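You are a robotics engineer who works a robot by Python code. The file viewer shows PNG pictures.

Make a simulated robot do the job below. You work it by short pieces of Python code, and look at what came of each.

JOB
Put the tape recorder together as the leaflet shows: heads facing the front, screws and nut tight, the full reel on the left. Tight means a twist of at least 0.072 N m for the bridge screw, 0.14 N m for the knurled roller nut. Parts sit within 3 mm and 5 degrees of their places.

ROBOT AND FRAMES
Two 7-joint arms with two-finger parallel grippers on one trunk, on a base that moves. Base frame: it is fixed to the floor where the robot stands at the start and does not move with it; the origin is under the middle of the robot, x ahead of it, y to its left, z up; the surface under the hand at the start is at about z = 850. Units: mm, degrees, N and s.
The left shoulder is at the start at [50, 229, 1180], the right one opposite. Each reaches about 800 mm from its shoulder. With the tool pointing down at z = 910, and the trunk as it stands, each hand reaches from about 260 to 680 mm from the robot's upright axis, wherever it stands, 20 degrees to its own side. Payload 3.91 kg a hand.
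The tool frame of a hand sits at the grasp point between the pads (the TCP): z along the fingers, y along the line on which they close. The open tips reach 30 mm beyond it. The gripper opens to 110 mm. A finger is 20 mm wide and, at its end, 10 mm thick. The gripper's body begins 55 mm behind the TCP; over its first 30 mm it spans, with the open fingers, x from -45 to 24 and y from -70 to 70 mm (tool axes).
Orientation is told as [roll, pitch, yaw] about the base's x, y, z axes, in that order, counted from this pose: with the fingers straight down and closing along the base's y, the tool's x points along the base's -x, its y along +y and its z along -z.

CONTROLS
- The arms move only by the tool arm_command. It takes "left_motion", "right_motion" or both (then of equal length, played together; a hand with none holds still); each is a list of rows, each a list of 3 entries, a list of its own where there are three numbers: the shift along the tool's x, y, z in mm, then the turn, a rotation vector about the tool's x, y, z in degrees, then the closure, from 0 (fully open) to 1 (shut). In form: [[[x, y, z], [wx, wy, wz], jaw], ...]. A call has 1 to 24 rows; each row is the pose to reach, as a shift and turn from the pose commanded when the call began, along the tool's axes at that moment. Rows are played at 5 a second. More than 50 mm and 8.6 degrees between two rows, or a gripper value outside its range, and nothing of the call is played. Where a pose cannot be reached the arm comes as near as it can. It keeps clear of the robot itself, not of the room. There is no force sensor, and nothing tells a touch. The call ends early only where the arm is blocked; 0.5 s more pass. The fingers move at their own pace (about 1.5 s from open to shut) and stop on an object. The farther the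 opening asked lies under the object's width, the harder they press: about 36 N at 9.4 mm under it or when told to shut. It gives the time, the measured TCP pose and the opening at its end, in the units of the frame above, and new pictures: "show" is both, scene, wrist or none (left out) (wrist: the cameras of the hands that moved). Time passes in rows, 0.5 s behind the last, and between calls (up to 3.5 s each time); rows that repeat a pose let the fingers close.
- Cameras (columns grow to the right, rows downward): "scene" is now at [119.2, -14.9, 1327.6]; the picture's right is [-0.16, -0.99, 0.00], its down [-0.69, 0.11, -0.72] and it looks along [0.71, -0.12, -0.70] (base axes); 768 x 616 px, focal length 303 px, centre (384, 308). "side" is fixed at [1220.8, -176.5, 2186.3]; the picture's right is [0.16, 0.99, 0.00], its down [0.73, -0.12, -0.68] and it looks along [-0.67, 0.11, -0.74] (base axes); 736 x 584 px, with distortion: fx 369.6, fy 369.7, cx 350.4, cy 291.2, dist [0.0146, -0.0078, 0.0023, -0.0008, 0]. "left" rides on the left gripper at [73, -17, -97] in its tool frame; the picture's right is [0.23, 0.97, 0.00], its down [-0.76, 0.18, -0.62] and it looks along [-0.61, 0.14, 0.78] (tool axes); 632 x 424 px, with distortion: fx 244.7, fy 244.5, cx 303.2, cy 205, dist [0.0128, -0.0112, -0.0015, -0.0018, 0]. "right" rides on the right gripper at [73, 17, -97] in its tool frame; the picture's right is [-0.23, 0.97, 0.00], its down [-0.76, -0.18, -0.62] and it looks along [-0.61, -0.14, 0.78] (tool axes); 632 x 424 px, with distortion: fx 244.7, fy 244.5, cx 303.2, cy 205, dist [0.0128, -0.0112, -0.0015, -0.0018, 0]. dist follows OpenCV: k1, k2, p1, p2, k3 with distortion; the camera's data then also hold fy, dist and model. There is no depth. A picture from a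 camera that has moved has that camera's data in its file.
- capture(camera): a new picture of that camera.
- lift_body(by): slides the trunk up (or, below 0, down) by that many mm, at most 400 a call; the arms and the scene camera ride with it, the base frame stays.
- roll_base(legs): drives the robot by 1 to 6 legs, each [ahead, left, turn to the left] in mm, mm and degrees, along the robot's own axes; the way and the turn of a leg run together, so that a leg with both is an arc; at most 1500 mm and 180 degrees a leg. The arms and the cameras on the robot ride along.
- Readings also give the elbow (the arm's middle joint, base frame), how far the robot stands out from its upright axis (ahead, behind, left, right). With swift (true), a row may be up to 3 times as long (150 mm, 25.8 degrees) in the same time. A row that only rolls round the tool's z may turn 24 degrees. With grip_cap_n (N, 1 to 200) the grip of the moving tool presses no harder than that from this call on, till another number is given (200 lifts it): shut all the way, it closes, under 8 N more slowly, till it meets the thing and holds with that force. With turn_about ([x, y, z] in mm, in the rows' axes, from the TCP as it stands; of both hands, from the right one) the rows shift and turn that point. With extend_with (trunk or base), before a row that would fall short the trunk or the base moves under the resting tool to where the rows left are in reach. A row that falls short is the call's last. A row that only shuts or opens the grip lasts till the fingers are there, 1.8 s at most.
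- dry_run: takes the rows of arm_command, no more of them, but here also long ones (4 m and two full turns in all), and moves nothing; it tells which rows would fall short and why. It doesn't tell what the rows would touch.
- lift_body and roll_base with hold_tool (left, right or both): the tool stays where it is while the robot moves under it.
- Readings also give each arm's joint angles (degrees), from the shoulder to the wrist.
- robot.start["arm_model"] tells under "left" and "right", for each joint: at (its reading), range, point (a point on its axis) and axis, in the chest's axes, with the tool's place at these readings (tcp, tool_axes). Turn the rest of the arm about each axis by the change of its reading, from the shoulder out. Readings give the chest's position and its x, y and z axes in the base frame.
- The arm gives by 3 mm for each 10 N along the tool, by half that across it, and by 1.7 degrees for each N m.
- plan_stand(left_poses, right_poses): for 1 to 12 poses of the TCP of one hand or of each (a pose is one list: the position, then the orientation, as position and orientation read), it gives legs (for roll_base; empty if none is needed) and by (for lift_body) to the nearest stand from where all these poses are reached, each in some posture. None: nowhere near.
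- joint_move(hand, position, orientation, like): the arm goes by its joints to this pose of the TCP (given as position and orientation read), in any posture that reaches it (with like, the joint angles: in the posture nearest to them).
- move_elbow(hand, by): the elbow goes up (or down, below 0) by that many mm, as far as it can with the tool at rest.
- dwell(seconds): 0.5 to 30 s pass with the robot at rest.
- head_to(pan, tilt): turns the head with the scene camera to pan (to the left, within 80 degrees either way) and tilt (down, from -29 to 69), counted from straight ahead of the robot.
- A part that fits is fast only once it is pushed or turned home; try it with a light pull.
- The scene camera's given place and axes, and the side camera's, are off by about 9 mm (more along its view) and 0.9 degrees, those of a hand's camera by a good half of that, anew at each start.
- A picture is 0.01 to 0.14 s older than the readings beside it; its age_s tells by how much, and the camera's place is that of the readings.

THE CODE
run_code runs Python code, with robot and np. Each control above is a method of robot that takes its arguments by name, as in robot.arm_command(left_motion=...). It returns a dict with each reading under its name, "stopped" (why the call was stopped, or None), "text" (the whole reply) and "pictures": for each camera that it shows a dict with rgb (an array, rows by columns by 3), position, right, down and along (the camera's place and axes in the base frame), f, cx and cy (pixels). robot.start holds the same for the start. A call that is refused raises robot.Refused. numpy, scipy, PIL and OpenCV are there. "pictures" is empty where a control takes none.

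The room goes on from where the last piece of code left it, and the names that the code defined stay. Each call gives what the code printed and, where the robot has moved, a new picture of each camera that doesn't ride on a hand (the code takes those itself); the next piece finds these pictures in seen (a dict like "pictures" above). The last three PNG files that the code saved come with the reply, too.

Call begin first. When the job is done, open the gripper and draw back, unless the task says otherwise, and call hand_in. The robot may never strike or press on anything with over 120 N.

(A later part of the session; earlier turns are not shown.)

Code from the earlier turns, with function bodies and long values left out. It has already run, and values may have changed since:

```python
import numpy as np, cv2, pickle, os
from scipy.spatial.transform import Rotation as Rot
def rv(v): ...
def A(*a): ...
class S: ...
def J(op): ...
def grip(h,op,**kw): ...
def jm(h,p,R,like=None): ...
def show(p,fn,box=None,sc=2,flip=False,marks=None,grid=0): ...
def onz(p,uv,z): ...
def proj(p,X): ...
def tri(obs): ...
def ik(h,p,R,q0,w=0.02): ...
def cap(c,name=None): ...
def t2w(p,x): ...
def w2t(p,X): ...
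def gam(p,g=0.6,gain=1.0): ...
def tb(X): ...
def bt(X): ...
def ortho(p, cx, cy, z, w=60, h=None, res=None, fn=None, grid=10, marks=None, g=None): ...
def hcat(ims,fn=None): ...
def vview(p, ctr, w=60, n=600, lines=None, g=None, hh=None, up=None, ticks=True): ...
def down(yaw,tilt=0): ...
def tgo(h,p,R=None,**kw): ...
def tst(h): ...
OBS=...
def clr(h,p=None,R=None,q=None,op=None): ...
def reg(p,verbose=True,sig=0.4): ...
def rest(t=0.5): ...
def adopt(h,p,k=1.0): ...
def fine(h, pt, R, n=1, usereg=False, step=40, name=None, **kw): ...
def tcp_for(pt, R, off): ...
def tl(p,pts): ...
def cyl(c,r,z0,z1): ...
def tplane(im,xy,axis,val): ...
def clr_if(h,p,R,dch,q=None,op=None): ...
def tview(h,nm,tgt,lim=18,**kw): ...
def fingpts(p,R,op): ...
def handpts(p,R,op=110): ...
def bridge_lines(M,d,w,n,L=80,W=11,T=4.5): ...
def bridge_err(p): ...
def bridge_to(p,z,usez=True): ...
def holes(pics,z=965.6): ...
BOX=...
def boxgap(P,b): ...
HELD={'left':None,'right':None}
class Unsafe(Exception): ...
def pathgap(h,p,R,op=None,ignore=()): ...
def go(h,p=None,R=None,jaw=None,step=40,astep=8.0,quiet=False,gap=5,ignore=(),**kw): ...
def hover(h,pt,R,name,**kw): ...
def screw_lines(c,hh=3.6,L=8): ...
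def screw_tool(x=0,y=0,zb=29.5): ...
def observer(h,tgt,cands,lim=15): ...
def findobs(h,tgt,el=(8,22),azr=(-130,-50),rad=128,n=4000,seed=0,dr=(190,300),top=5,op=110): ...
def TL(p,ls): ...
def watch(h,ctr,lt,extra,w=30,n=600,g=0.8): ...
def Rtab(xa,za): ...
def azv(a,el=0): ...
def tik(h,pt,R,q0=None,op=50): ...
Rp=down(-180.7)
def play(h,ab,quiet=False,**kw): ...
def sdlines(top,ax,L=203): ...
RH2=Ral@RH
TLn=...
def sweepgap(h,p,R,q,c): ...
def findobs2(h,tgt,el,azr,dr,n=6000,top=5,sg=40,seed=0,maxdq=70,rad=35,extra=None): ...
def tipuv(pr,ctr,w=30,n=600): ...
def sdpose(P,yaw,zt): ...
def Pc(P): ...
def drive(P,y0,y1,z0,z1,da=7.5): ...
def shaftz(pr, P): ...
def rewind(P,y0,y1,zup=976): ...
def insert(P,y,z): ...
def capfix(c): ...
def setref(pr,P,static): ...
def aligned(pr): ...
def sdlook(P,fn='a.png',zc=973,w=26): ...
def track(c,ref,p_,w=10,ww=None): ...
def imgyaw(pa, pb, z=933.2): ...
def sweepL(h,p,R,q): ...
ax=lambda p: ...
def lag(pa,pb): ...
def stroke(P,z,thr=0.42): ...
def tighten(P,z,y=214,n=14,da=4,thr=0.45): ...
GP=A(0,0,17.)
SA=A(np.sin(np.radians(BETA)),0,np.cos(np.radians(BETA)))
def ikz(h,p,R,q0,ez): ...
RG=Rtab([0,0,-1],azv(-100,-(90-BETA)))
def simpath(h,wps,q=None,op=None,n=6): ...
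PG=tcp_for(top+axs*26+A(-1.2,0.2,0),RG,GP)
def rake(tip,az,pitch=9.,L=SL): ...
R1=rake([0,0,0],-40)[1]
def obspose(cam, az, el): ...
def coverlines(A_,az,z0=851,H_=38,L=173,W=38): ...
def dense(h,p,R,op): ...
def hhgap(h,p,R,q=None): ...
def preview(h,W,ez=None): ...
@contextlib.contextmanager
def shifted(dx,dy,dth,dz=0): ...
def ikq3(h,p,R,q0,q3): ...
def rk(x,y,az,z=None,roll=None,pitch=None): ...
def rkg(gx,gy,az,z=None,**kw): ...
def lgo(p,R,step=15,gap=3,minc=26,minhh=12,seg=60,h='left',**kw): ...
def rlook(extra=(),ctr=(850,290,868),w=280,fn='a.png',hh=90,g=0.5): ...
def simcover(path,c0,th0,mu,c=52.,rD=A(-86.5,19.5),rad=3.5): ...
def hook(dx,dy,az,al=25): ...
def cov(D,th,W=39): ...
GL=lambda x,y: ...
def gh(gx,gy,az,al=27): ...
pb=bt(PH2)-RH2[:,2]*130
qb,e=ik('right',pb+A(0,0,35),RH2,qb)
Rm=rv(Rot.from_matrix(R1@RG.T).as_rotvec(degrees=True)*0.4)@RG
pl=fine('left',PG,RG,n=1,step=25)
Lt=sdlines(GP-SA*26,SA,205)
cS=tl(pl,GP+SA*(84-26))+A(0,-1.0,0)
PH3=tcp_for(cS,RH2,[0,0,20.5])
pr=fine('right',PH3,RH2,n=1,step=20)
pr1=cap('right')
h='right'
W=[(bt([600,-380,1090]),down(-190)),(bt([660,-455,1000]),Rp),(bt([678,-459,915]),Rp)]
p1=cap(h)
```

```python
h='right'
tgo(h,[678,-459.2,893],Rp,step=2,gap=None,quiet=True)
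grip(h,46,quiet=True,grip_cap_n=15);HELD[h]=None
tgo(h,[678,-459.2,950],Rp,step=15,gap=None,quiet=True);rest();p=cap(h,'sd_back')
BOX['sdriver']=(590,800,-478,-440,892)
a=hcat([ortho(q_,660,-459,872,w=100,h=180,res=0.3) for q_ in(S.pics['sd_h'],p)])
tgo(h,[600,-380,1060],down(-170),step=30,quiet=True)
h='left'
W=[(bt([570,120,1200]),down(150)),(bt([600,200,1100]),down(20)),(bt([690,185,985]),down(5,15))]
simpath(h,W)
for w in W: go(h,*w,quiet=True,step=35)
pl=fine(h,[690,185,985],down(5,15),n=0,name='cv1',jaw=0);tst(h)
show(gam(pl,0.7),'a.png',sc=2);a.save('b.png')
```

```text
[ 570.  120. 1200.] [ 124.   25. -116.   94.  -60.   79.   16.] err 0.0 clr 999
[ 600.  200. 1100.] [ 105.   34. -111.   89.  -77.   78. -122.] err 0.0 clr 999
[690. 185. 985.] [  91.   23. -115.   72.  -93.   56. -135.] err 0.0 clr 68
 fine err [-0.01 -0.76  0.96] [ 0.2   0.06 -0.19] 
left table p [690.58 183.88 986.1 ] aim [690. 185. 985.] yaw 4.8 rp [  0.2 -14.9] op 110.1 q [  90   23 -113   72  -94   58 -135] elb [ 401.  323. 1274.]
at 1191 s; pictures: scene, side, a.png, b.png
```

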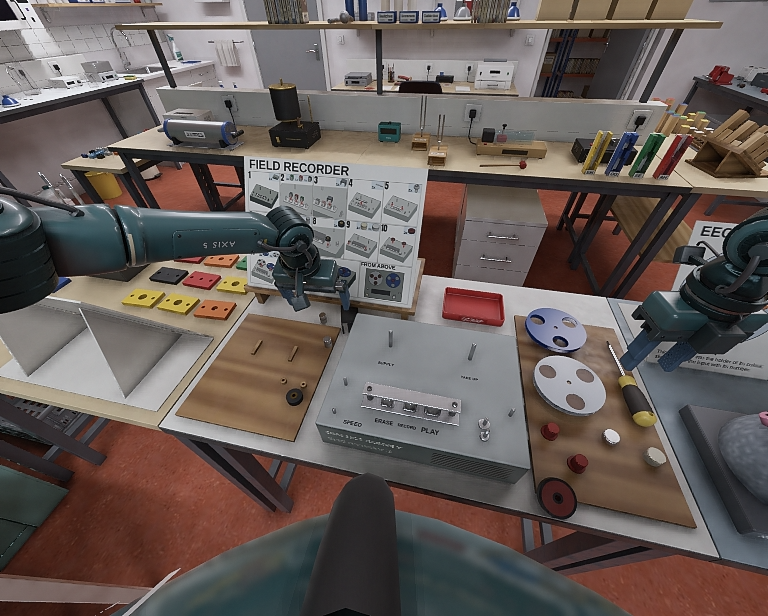

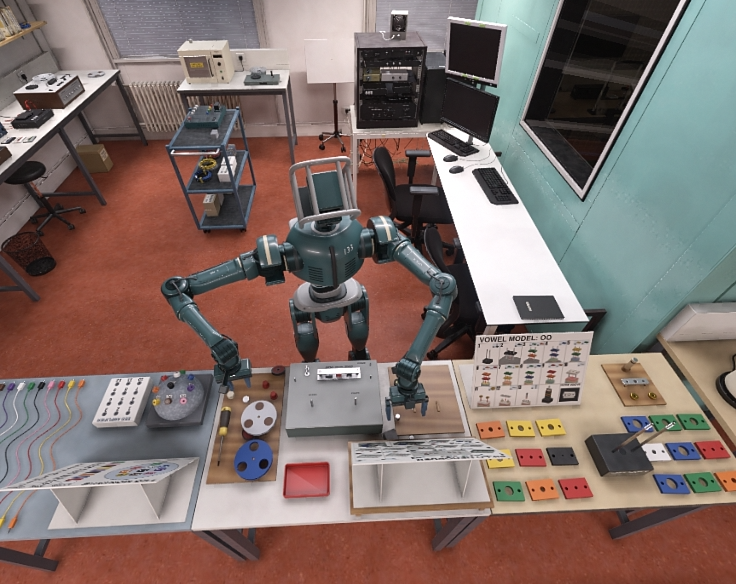

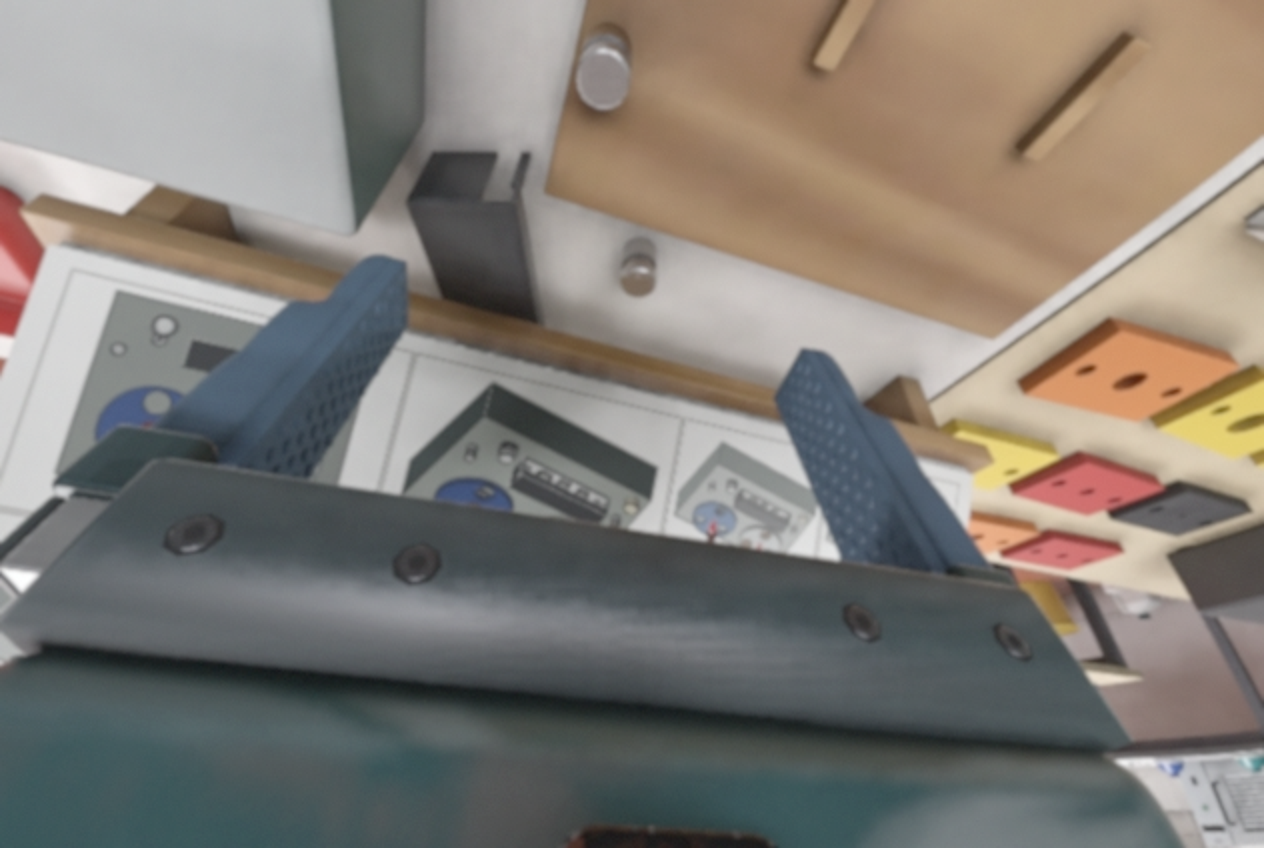

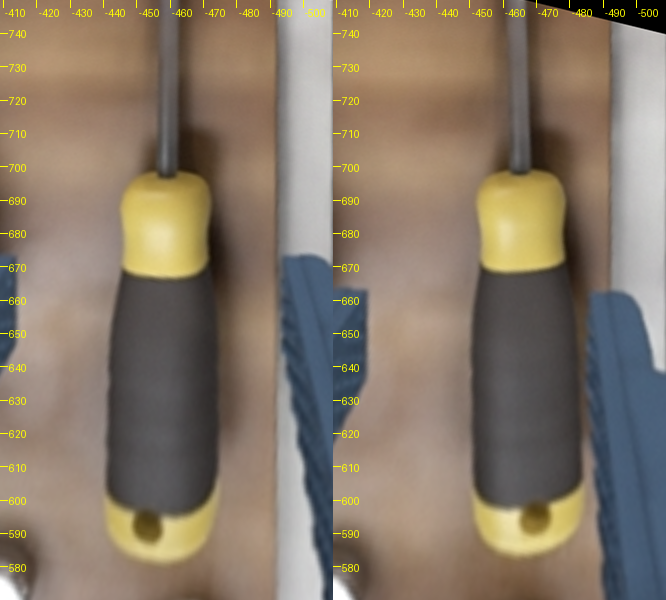

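```python
pl=S.pics['cv1']
pl2=fine('left',[705,207,935],down(0,15),n=0,name='cv2',jaw=J(36),step=25)
hcat([ortho(pl,740,206,874,w=40,h=40,res=0.1,g=0.9,marks=[[740,206,8.7]]),ortho(pl2,740,206,874,w=40,h=40,res=0.1,g=0.9,marks=[[740,206,8.7]]),ortho(pl,665,168,881,w=40,h=40,res=0.1,g=0.9,marks=[[665.5,168.5,8.7]])],'a.png')
hcat([vview(p_,[740,206,863],w=45,n=500,g=0.9,lines=GL(740,206)) for p_ in(pl,pl2)],'b.png')
```

```text
fine err [-0.22 -0.8  -0.  ] [ 0.17 -0.06  0.01]
at 1193 s; pictures: scene, side, a.png, b.png
```

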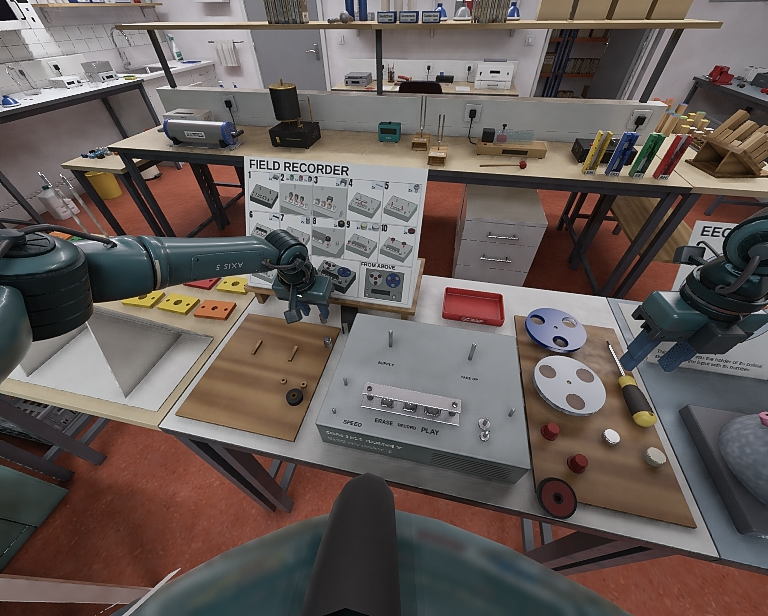

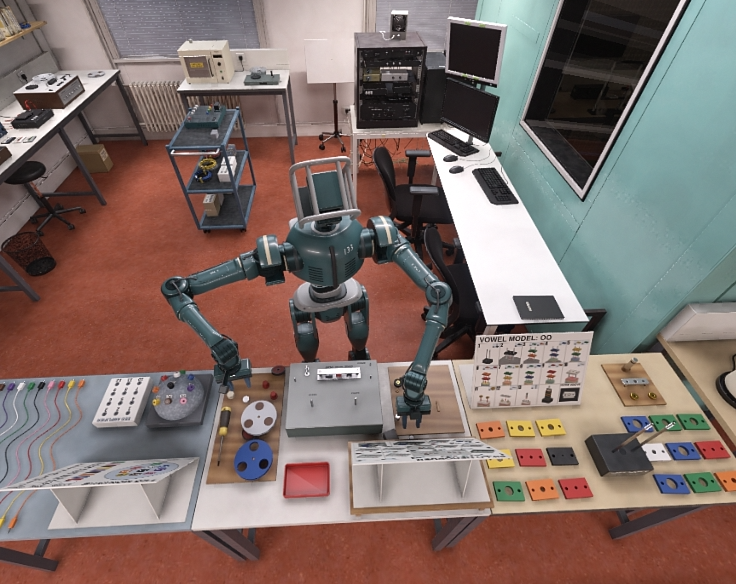

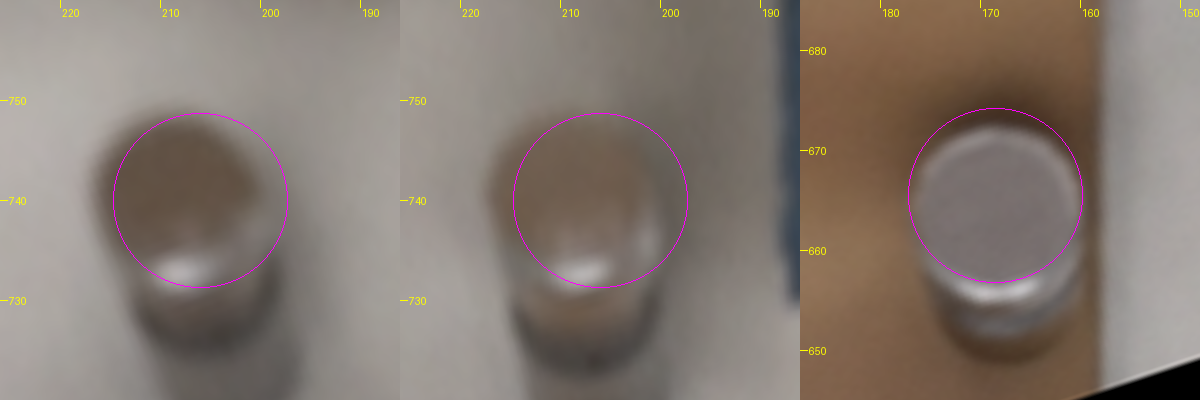

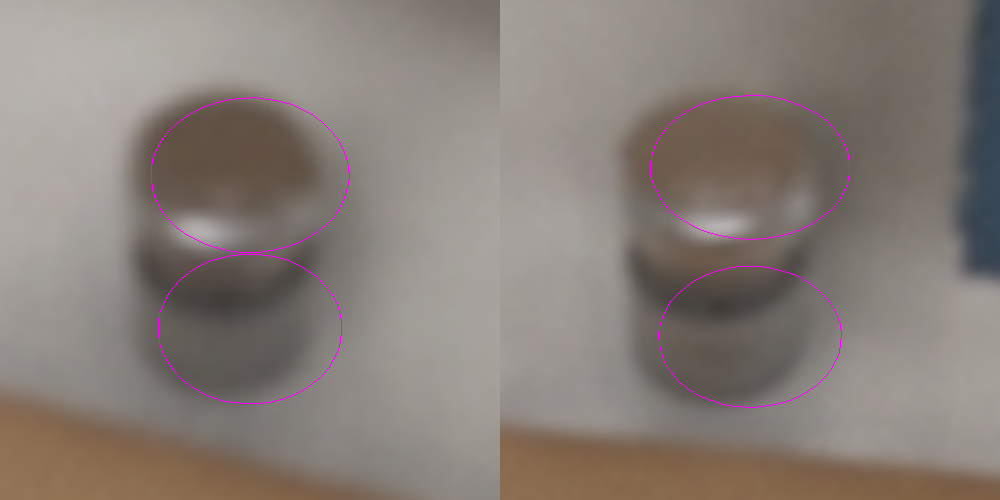

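```python
h='left';Rg2=down(0,15);off=A(0,0,22)
del BOX['guide2']
pg=tcp_for([740.3,208.4,865.5],Rg2,off)
fine(h,pg+A(-3,0,24),Rg2,n=1,step=15,ignore=('cover',))
tgo(h,pg,Rg2,step=8,quiet=True,gap=2,ignore=('cover',));rest();p0=cap(h);print(tb(p0['tp'])-pg)
grip(h,0,grip_cap_n=12,quiet=True);rest();p1=cap(h);print(S.op[h])
if 14<S.op[h]<19:
    tgo(h,pg+A(-10,0,45),step=15,quiet=True,gap=2,ignore=('cover',));rest();p2=cap(h);print(S.op[h])
    hcat([vview(p_,tl(p_,off),w=55,n=450,g=0.8) for p_ in(p0,p1,p2)],'a.png')
```

```text
fine err [-0.27  0.18  1.26] [ 0.22 -0.03 -0.02] 
 fine err [ 0.16 -0.45  0.29] [-0.32 -0.12  0.02] 
[-0.67 -0.65 -0.38]
16.8
16.8
at 1201 s; pictures: scene, side, a.png
```

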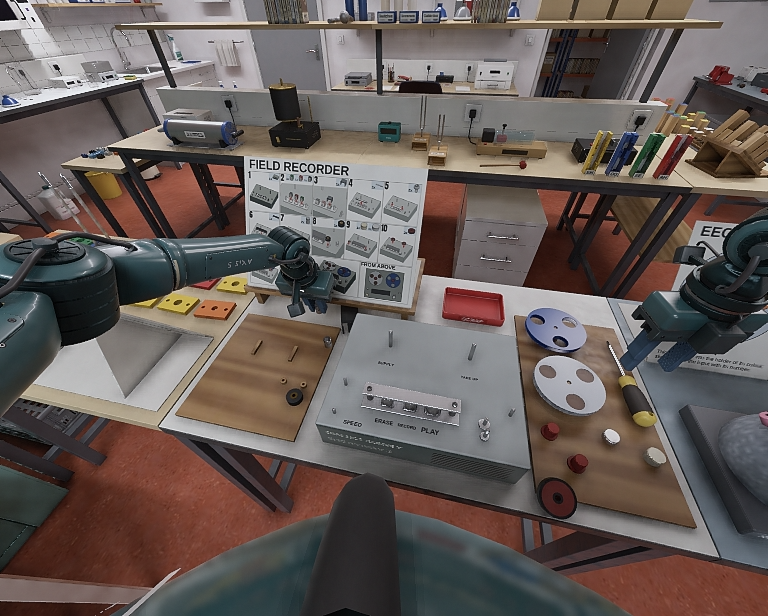

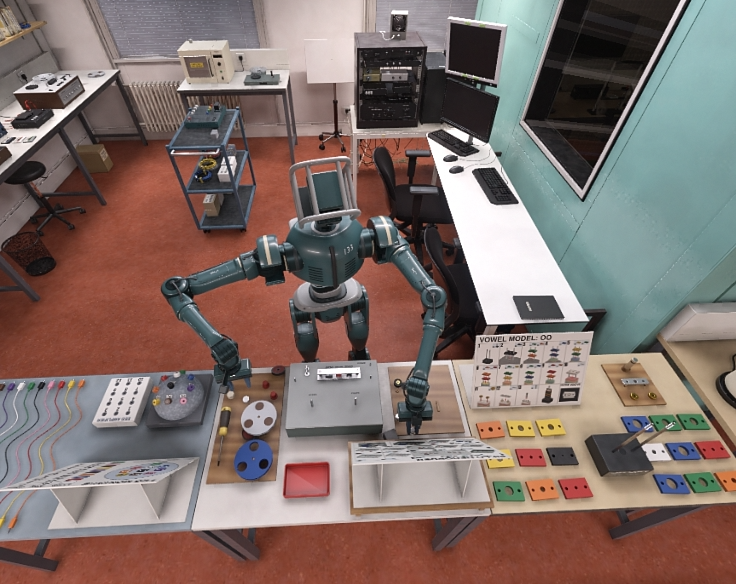

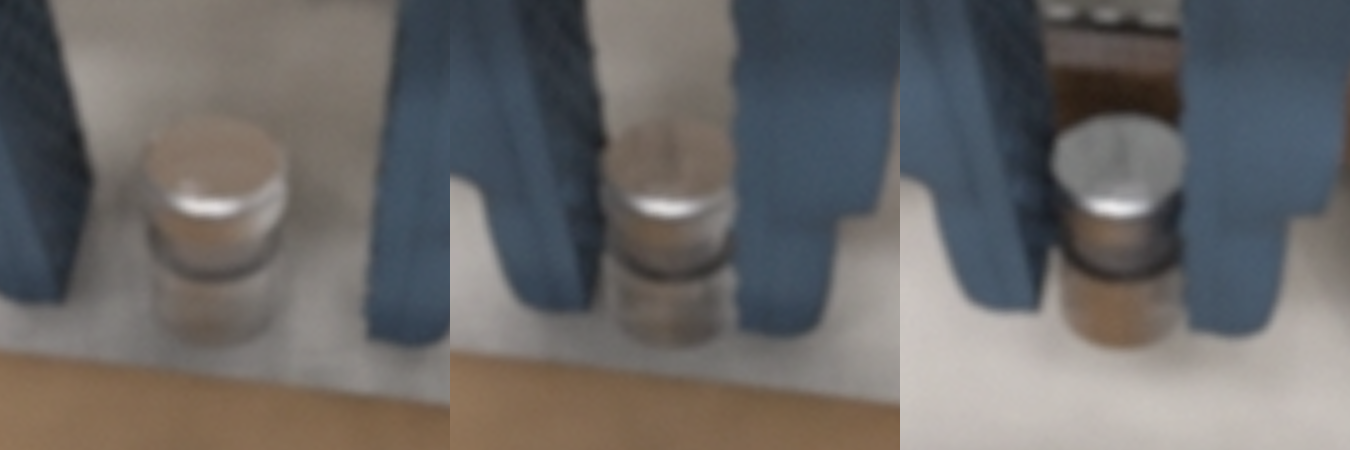

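```python
def setdown(h,pt,R,over=1.2,op=34,up=40,ignore=()):
    pt=np.array(pt,float)
    fine(h,pt+A(0,0,6),R,n=1,step=12,gap=1,ignore=ignore)
    tgo(h,pt+A(0,0,-over),R,step=1.5,quiet=True,gap=None);rest();p=cap(h);print('down err',tb(p['tp'])-pt)
    grip(h,op,quiet=True);rest();p2=cap(h)
    tgo(h,pt+A(0,0,up),R,step=10,quiet=True,gap=None);return p,p2
zg=tb(p1['tp'])[2]-pg[2]
PK2=A(570,290);PK1=A(520,270)
pt=tcp_for([*PK2,865.5+7+zg],Rg2,off)
lgo(bt(pt+A(0,0,45)),Rg2,step=30,ignore=('cover',));print(clr(h))
pa,pb_=setdown(h,pt,Rg2)
BOX['guide2']=(561,579,281,299,882)
# guide 1
Rg1=down(0);pg1=A(663.7,168.3,858+4+30);del BOX['guide1']
lgo(bt(pg1+A(0,0,45)),Rg1,step=30,ignore=('cover',))
p=fine(h,pg1+A(0,0,25),Rg1,n=1,step=15)
tgo(h,pg1,Rg1,step=8,quiet=True,gap=2);rest();p0=cap(h);print(tb(p0['tp'])-pg1)
hcat([vview(p_,tl(p_,off),w=55,n=450,g=0.8) for p_ in(pb_,p0)],'a.png')
```

```text
{'vowel': (79, 88)}
 fine err [ 0.46 -0.63 -0.67] [-0.32 -0.16 -0.02] 
 fine err [-0.38  0.45  0.57] [ 0.21 -0.07 -0.04] 
down err [0.12 0.4  1.08]
 fine err [-0.25 -0.55  0.58] [-0.06 -0.    0.04] 
 fine err [ 0.56  0.07 -1.19] [-0.06  0.    0.07] 
[-0.55  0.9  -0.24]
at 1217 s; pictures: scene, side, a.png
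```

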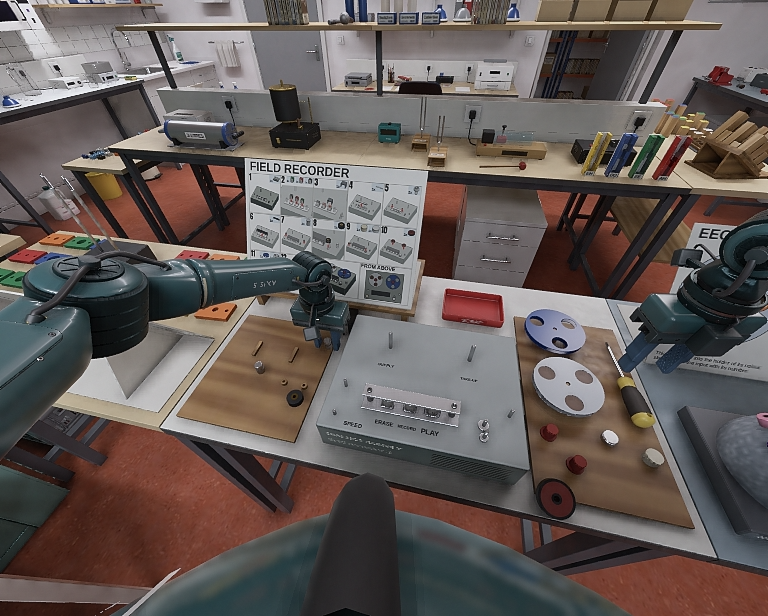

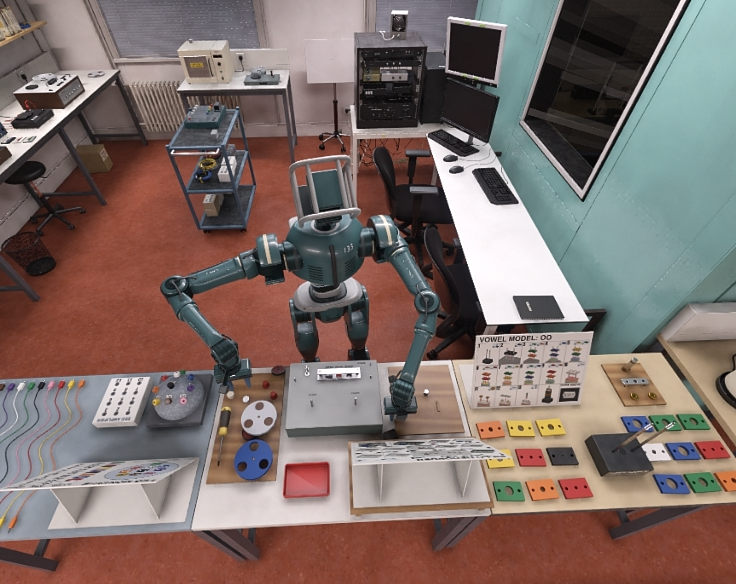

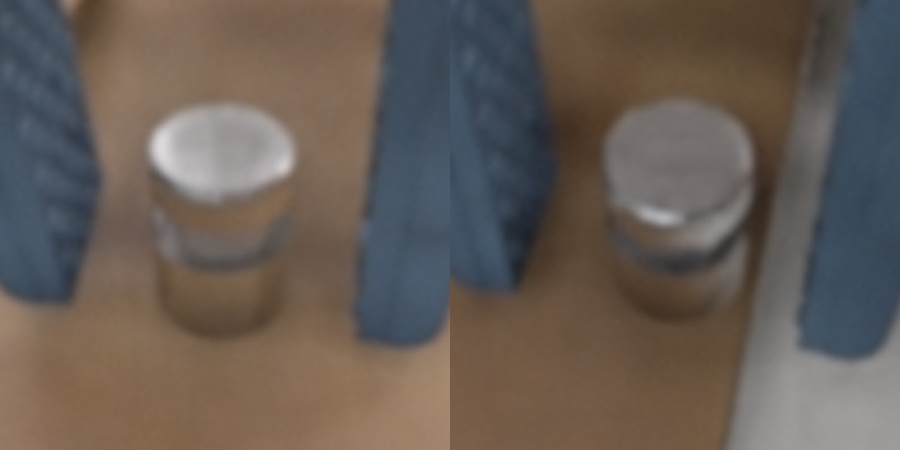

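```python
grip(h,0,grip_cap_n=12,quiet=True);rest();p1=cap(h);print(S.op[h]);zg=tb(p1['tp'])[2]
PK1=A(520,295)
tgo(h,pg1+A(0,0,45),step=15,quiet=True,gap=2)
pt=A(*PK1,zg);lgo(bt(pt+A(0,0,45)),Rg1,step=30);print(clr(h))
pa,pb_=setdown(h,pt,Rg1)
BOX['guide1']=(511,529,286,304,882)
rest();pk=cap(h,'parked')
Rc1=down(17,16)
lgo(bt([690,135,975]),Rc1,step=30,jaw=J(60));pl=fine(h,[700,128,965],Rc1,n=0,name='cv3',step=20)
hcat([vview(pk,[545,292,870],w=110,n=600,g=0.8,lines=cyl(PK1,8.5,858,881)+cyl(PK2,8.5,858,881)),vview(pl,[730,135,875],w=110,n=600,g=0.55,lines=cov((712,148),17.5,41))],'a.png')
hcat([ortho(p_,735,135,889,w=80,h=80,res=0.13,g=0.55) for p_ in(S.pics['cv1'],pl)],'b.png')
```

```text
16.9
{'vowel': (81, 85)}
 fine err [-0.27 -0.23 -0.42] [0.28 0.02 0.05] 
 fine err [ 0.32  0.2  -0.49] [-0.2   0.03  0.06] 
down err [ 0.08  0.51 -0.8 ]
Traceback (most recent call last):
  File "code191", line 9, in <module>
    lgo(bt([690,135,975]),Rc1,step=30,jaw=J(60));pl=fine(h,[700,128,965],Rc1,n=0,name='cv3',step=20)
                                                    ~~~~^^^^^^^^^^^^^^^^^^^^^^^^^^^^^^^^^^^^^^^^^^^^
Unsafe: left to [700. 128. 965.]: {'deck': np.float64(0.1)}
at 1235 s; pictures: scene, side
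```

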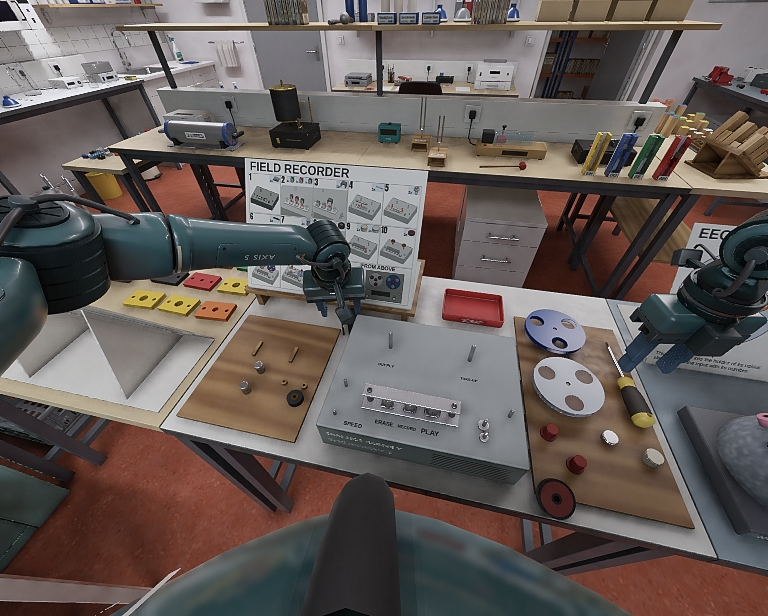

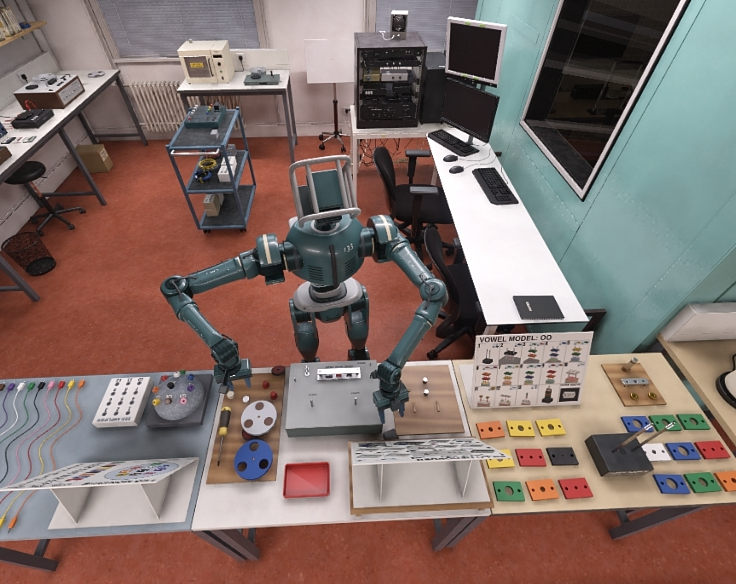

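```python
rest();pl=cap(h,'cv3');reg(pl)
hcat([vview(pk,[545,292,870],w=110,n=600,g=0.8,lines=cyl(PK1,8.5,858,881)+cyl(PK2,8.5,858,881)),vview(pl,[730,135,875],w=110,n=600,g=0.55,lines=cov((712,148),17.5,41))],'a.png')
hcat([ortho(p_,735,135,889,w=80,h=80,res=0.13,g=0.55) for p_ in(S.pics['cv1'],pl)],'b.png')
hcat([ortho(S.pics['cv1'],705,105,933.2,w=40,h=40,res=0.1,g=0.8),ortho(pl,705,105,933.2,w=40,h=40,res=0.1,g=0.8),ortho(pl,720,160,858,w=40,h=40,res=0.1,g=0.8)],'c.png')
```

```text
reg: no match
at 1235 s; pictures: scene, side, a.png, b.png, c.png
```

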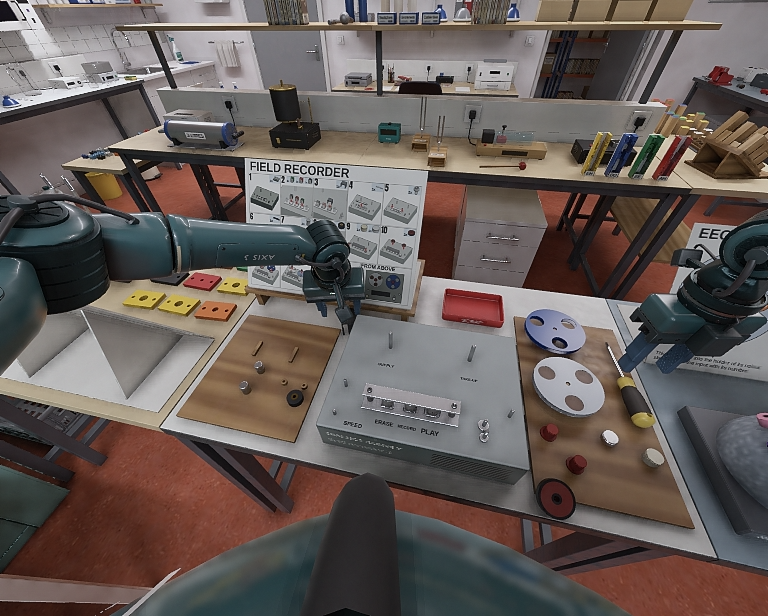

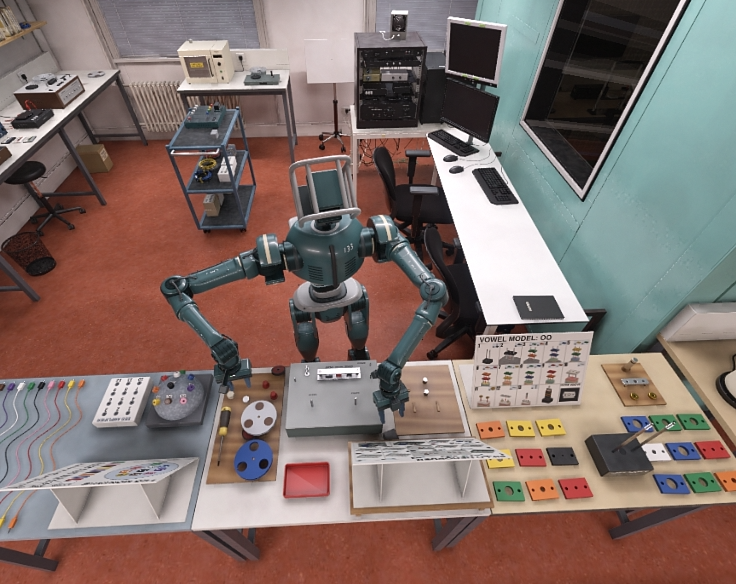

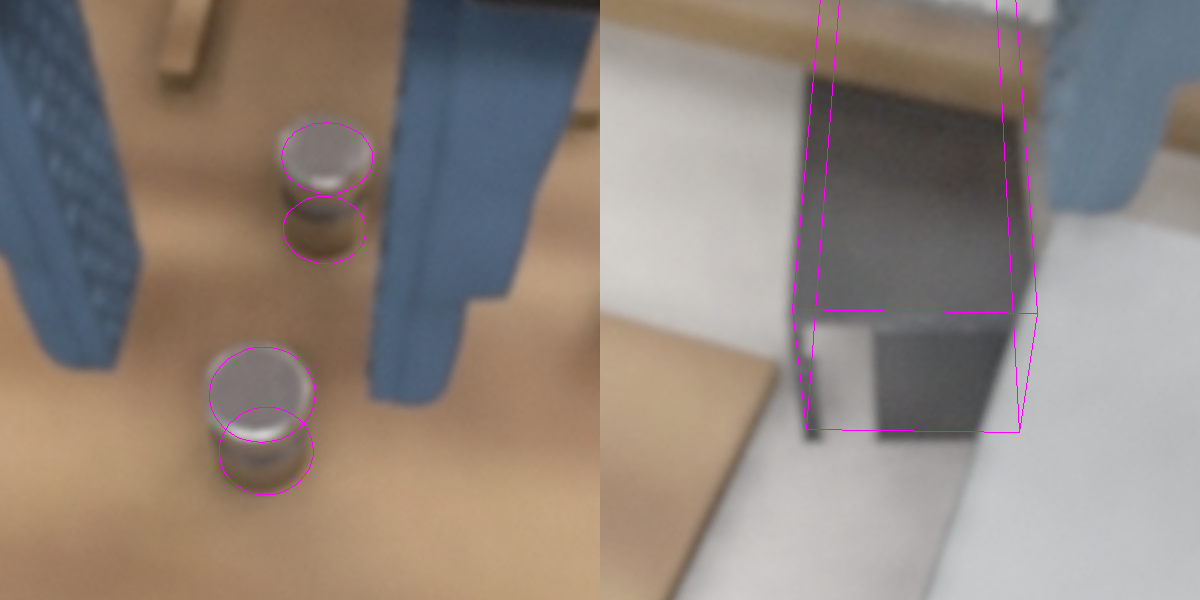

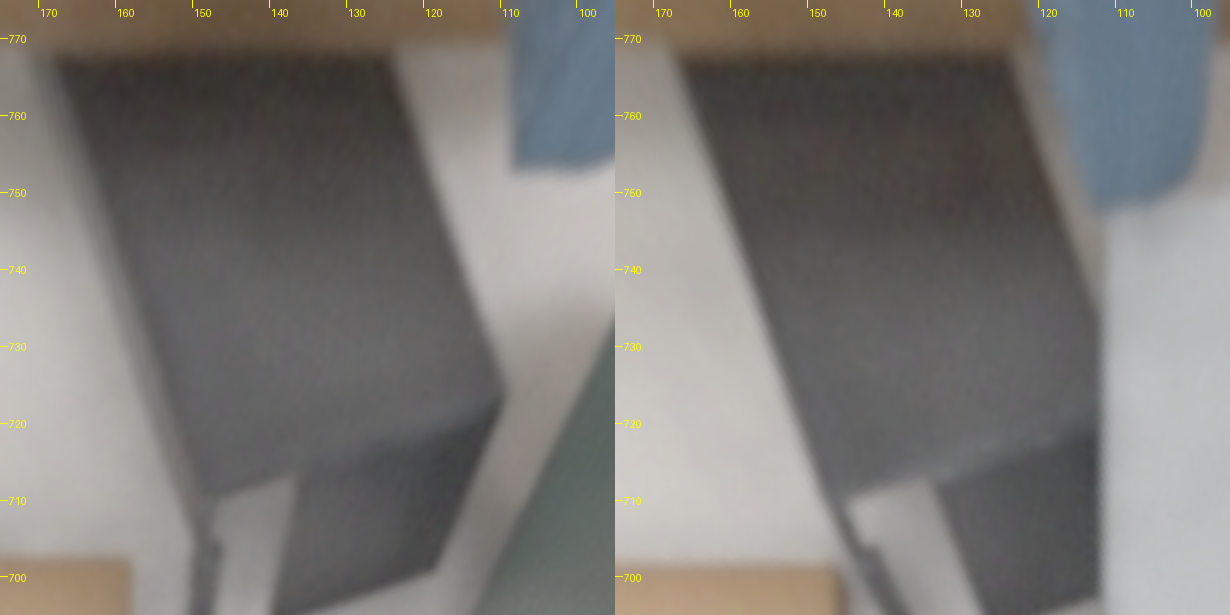

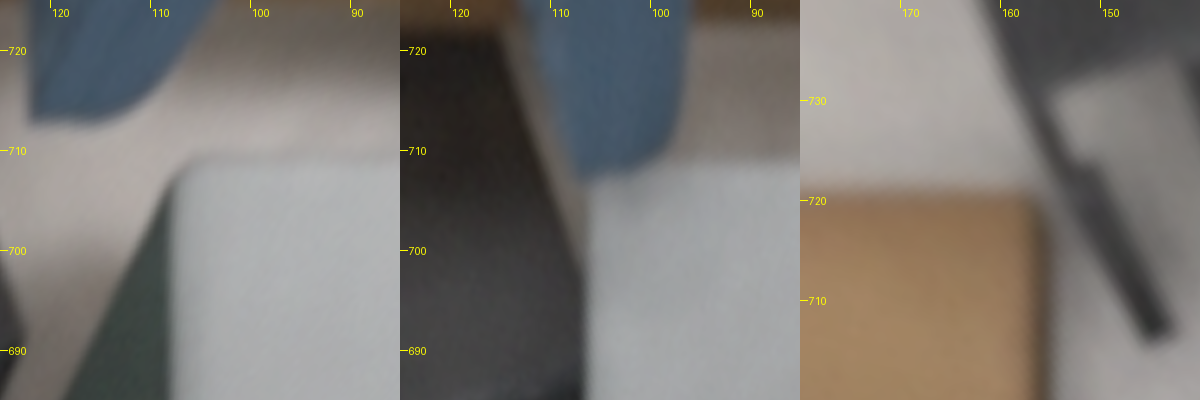

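```python
import inspect
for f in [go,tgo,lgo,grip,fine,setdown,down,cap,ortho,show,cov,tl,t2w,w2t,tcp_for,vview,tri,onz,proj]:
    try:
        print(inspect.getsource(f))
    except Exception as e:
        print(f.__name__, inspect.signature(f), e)
print(BOX); print(OBS)
tst('left'); tst('right')
```

```text
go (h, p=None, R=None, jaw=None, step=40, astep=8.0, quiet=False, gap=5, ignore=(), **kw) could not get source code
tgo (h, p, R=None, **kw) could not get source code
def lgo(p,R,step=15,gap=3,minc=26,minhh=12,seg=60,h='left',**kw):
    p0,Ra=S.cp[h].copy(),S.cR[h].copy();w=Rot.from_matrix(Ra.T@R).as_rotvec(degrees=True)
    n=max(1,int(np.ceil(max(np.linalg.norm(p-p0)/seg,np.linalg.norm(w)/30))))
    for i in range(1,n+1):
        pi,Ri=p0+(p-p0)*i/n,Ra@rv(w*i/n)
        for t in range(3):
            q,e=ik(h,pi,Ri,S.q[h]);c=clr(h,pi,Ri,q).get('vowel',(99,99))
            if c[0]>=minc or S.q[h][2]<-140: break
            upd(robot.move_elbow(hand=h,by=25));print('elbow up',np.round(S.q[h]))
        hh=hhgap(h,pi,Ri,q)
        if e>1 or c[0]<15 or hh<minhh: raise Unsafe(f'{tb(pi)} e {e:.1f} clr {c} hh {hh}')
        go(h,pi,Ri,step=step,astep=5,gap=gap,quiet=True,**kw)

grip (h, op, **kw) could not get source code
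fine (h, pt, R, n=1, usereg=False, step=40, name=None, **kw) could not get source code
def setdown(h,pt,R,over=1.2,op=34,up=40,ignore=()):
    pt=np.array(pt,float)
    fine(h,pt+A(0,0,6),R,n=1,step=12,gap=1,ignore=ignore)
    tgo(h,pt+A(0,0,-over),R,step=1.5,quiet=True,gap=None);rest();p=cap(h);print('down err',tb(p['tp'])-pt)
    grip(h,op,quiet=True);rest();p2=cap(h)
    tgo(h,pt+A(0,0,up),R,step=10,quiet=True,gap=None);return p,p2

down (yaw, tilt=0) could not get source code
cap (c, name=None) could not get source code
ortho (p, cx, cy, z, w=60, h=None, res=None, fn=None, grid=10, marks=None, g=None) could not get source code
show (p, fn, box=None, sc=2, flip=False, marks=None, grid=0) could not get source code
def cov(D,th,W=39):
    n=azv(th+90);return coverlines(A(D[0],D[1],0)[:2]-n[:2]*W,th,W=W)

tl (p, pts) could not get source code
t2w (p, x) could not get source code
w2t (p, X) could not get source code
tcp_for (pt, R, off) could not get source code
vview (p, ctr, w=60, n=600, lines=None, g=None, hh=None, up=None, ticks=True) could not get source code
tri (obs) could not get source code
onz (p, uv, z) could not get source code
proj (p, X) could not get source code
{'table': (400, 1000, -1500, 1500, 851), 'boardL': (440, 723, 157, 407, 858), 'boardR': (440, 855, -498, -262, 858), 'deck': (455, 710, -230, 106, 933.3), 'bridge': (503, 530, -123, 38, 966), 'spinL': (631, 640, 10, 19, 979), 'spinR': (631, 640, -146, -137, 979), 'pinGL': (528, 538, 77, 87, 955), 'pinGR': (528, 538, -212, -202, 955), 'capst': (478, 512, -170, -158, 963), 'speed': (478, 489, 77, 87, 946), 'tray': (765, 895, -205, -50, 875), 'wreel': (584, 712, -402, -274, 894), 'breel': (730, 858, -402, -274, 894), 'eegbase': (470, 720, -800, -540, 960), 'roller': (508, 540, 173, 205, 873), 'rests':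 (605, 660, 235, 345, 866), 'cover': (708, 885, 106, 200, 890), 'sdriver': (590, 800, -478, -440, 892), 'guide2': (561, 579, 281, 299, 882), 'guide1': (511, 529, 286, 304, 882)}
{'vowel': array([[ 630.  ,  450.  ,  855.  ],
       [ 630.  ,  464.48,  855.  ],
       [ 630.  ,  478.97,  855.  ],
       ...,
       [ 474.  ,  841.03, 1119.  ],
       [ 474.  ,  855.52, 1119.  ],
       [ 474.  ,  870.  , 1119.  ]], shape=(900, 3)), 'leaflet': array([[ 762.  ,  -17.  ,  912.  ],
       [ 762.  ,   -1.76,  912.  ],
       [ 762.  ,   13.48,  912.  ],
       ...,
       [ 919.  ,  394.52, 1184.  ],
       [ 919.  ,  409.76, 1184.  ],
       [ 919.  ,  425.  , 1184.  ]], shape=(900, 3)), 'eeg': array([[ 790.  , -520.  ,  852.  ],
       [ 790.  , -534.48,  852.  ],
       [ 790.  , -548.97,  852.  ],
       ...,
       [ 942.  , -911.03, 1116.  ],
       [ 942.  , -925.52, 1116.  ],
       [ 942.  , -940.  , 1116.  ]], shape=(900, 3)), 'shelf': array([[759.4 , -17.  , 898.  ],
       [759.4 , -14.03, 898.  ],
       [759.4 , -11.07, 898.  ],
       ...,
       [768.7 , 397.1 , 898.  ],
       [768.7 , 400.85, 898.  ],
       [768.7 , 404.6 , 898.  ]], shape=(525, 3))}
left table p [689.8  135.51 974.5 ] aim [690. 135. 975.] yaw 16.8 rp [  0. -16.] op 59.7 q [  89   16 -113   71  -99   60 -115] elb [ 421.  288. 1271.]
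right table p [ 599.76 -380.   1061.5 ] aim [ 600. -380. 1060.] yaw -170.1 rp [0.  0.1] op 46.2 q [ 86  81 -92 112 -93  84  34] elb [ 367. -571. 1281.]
at 1235 s; pictures: none, as the robot has not moved
```

```python
p=cap('left','cv4');show(p,'a.png',sc=2)
ps=cap('scene');show(ps,'b.png',sc=1.5)
ortho(p,760,150,889,w=160,res=0.2,fn='c.png',marks=cov((710.5,147.5),18.5))
print(p.keys())
```

```text
dict_keys(['position', 'right', 'down', 'along', 'f', 'cx', 'cy', 'fy', 'dist', 'model', 'age_s', 'rgb', 'cam', 'chest', 'chestR', 'tp', 'tR', 'op', 'cp', 'cR', 'q', 'tp0'])
at 1235 s; pictures: a.png, b.png, c.png
```

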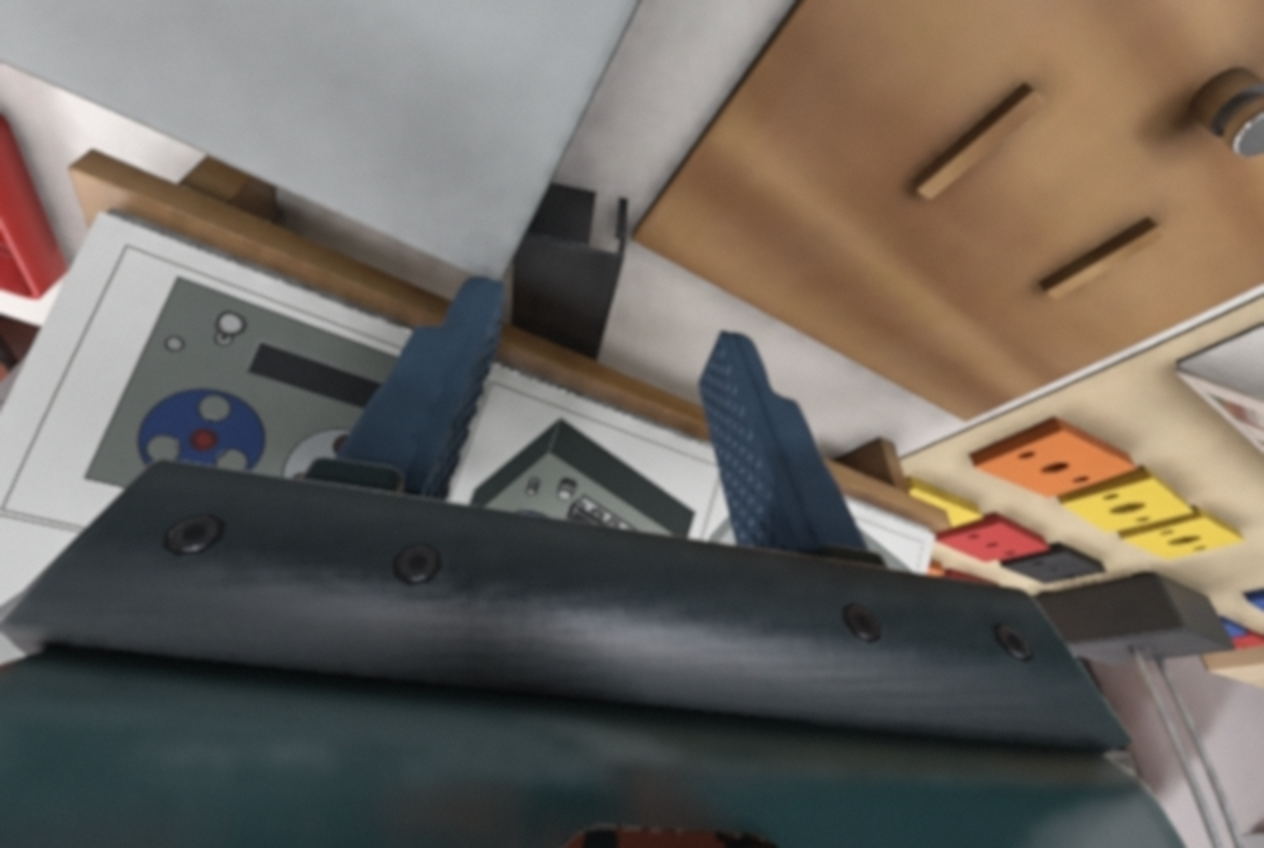

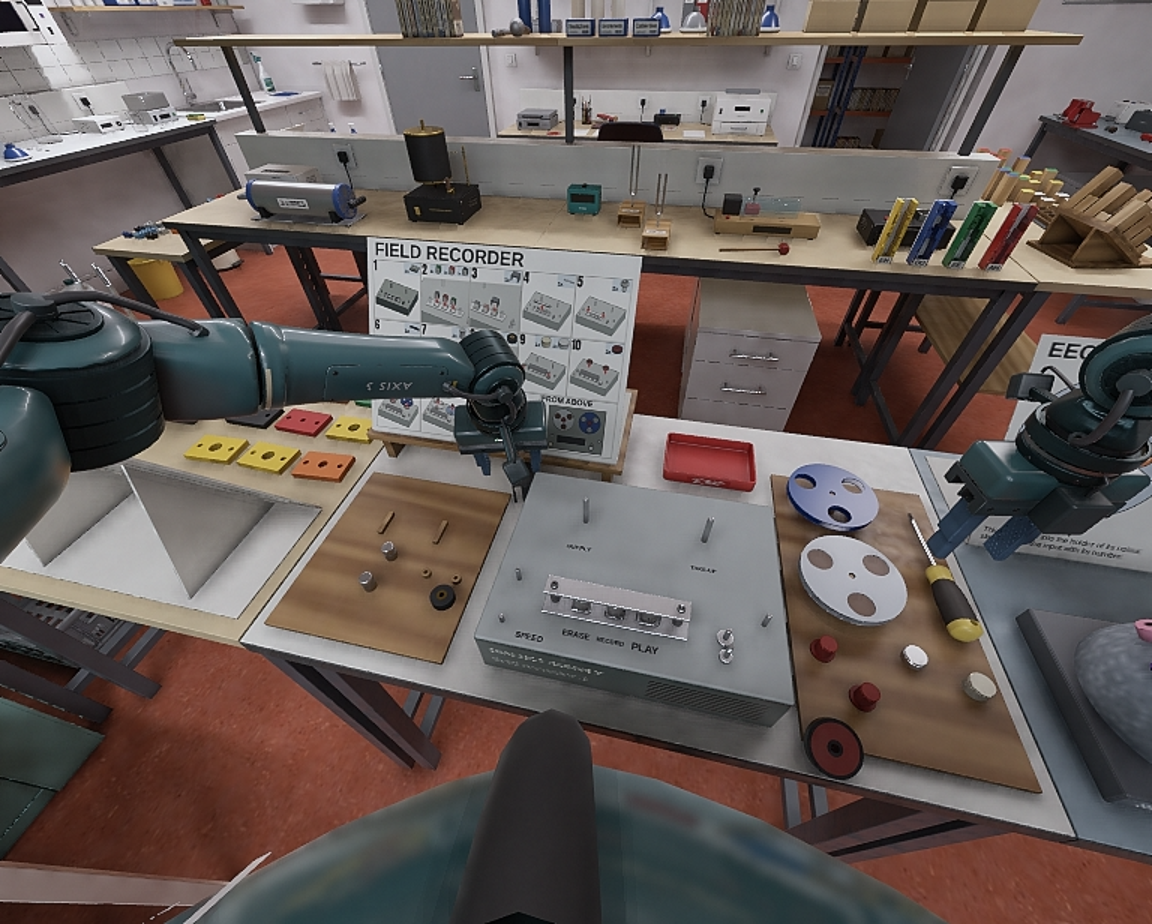

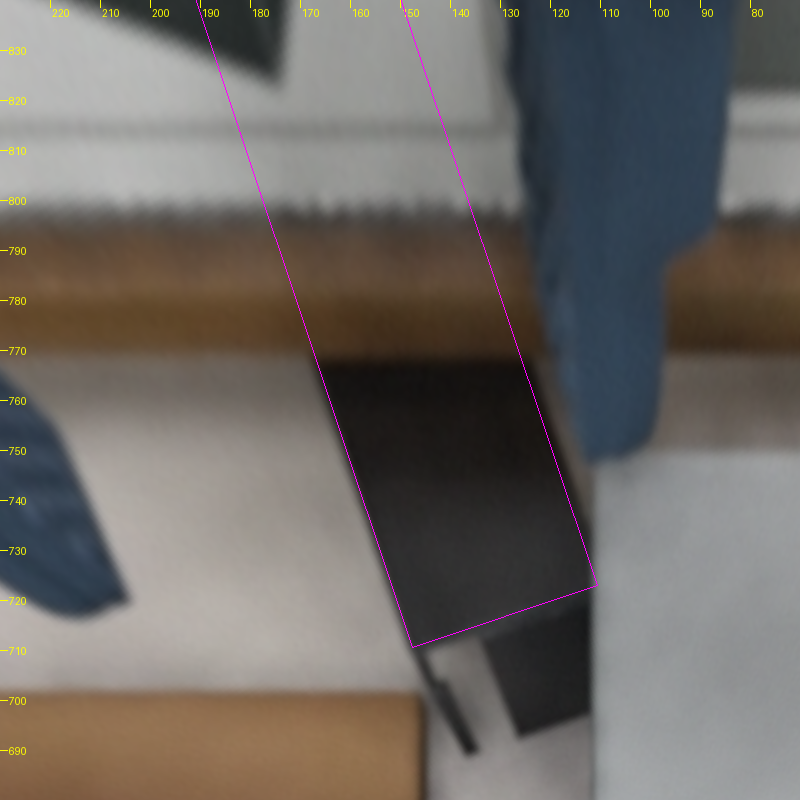

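```python
th=18.5;u=azv(th);n=azv(th+90)
NE=A(717,128.5,0)
Rc=down(th,16)
padc=NE+u*17+A(0,0,881.5)
TC=tcp_for(padc,Rc,A(0,0,16))
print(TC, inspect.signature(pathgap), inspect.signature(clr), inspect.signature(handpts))
zt=tb(Rc[:,2]);print(zt)
def gaps(h,pt,R,op,ignore=()):
    P=np.array([tb(x) for x in handpts(h,bt(pt),R,op)]) 
    out={}
    for k,b in BOX.items():
        if k in ignore: continue
        dx=np.maximum(np.maximum(b[0]-P[:,0],P[:,0]-b[1]),0);dy=np.maximum(np.maximum(b[2]-P[:,1],P[:,1]-b[3]),0);dz=np.maximum(P[:,2]-b[4],0)
        d=np.sqrt(dx**2+dy**2+dz**2).min()
        if d<25: out[k]=round(float(d),1)
    from scipy.spatial import cKDTree
    for k,O in OBS.items():
        d=cKDTree(O).query(P)[0].min()
        if d<25: out[k]=round(float(d),1)
    return out
try:
    for b in [90,70,50,30,15,0]:
        print(b,np.round(TC-zt*b,1),gaps('left',TC-zt*b,Rc,56,ignore=('cover',)))
except Exception as e:
    print('err',e)
```

```text
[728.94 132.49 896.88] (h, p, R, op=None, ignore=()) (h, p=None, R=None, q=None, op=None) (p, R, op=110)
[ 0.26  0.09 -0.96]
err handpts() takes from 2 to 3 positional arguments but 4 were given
at 1235 s; pictures: none, as the robot has not moved
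```

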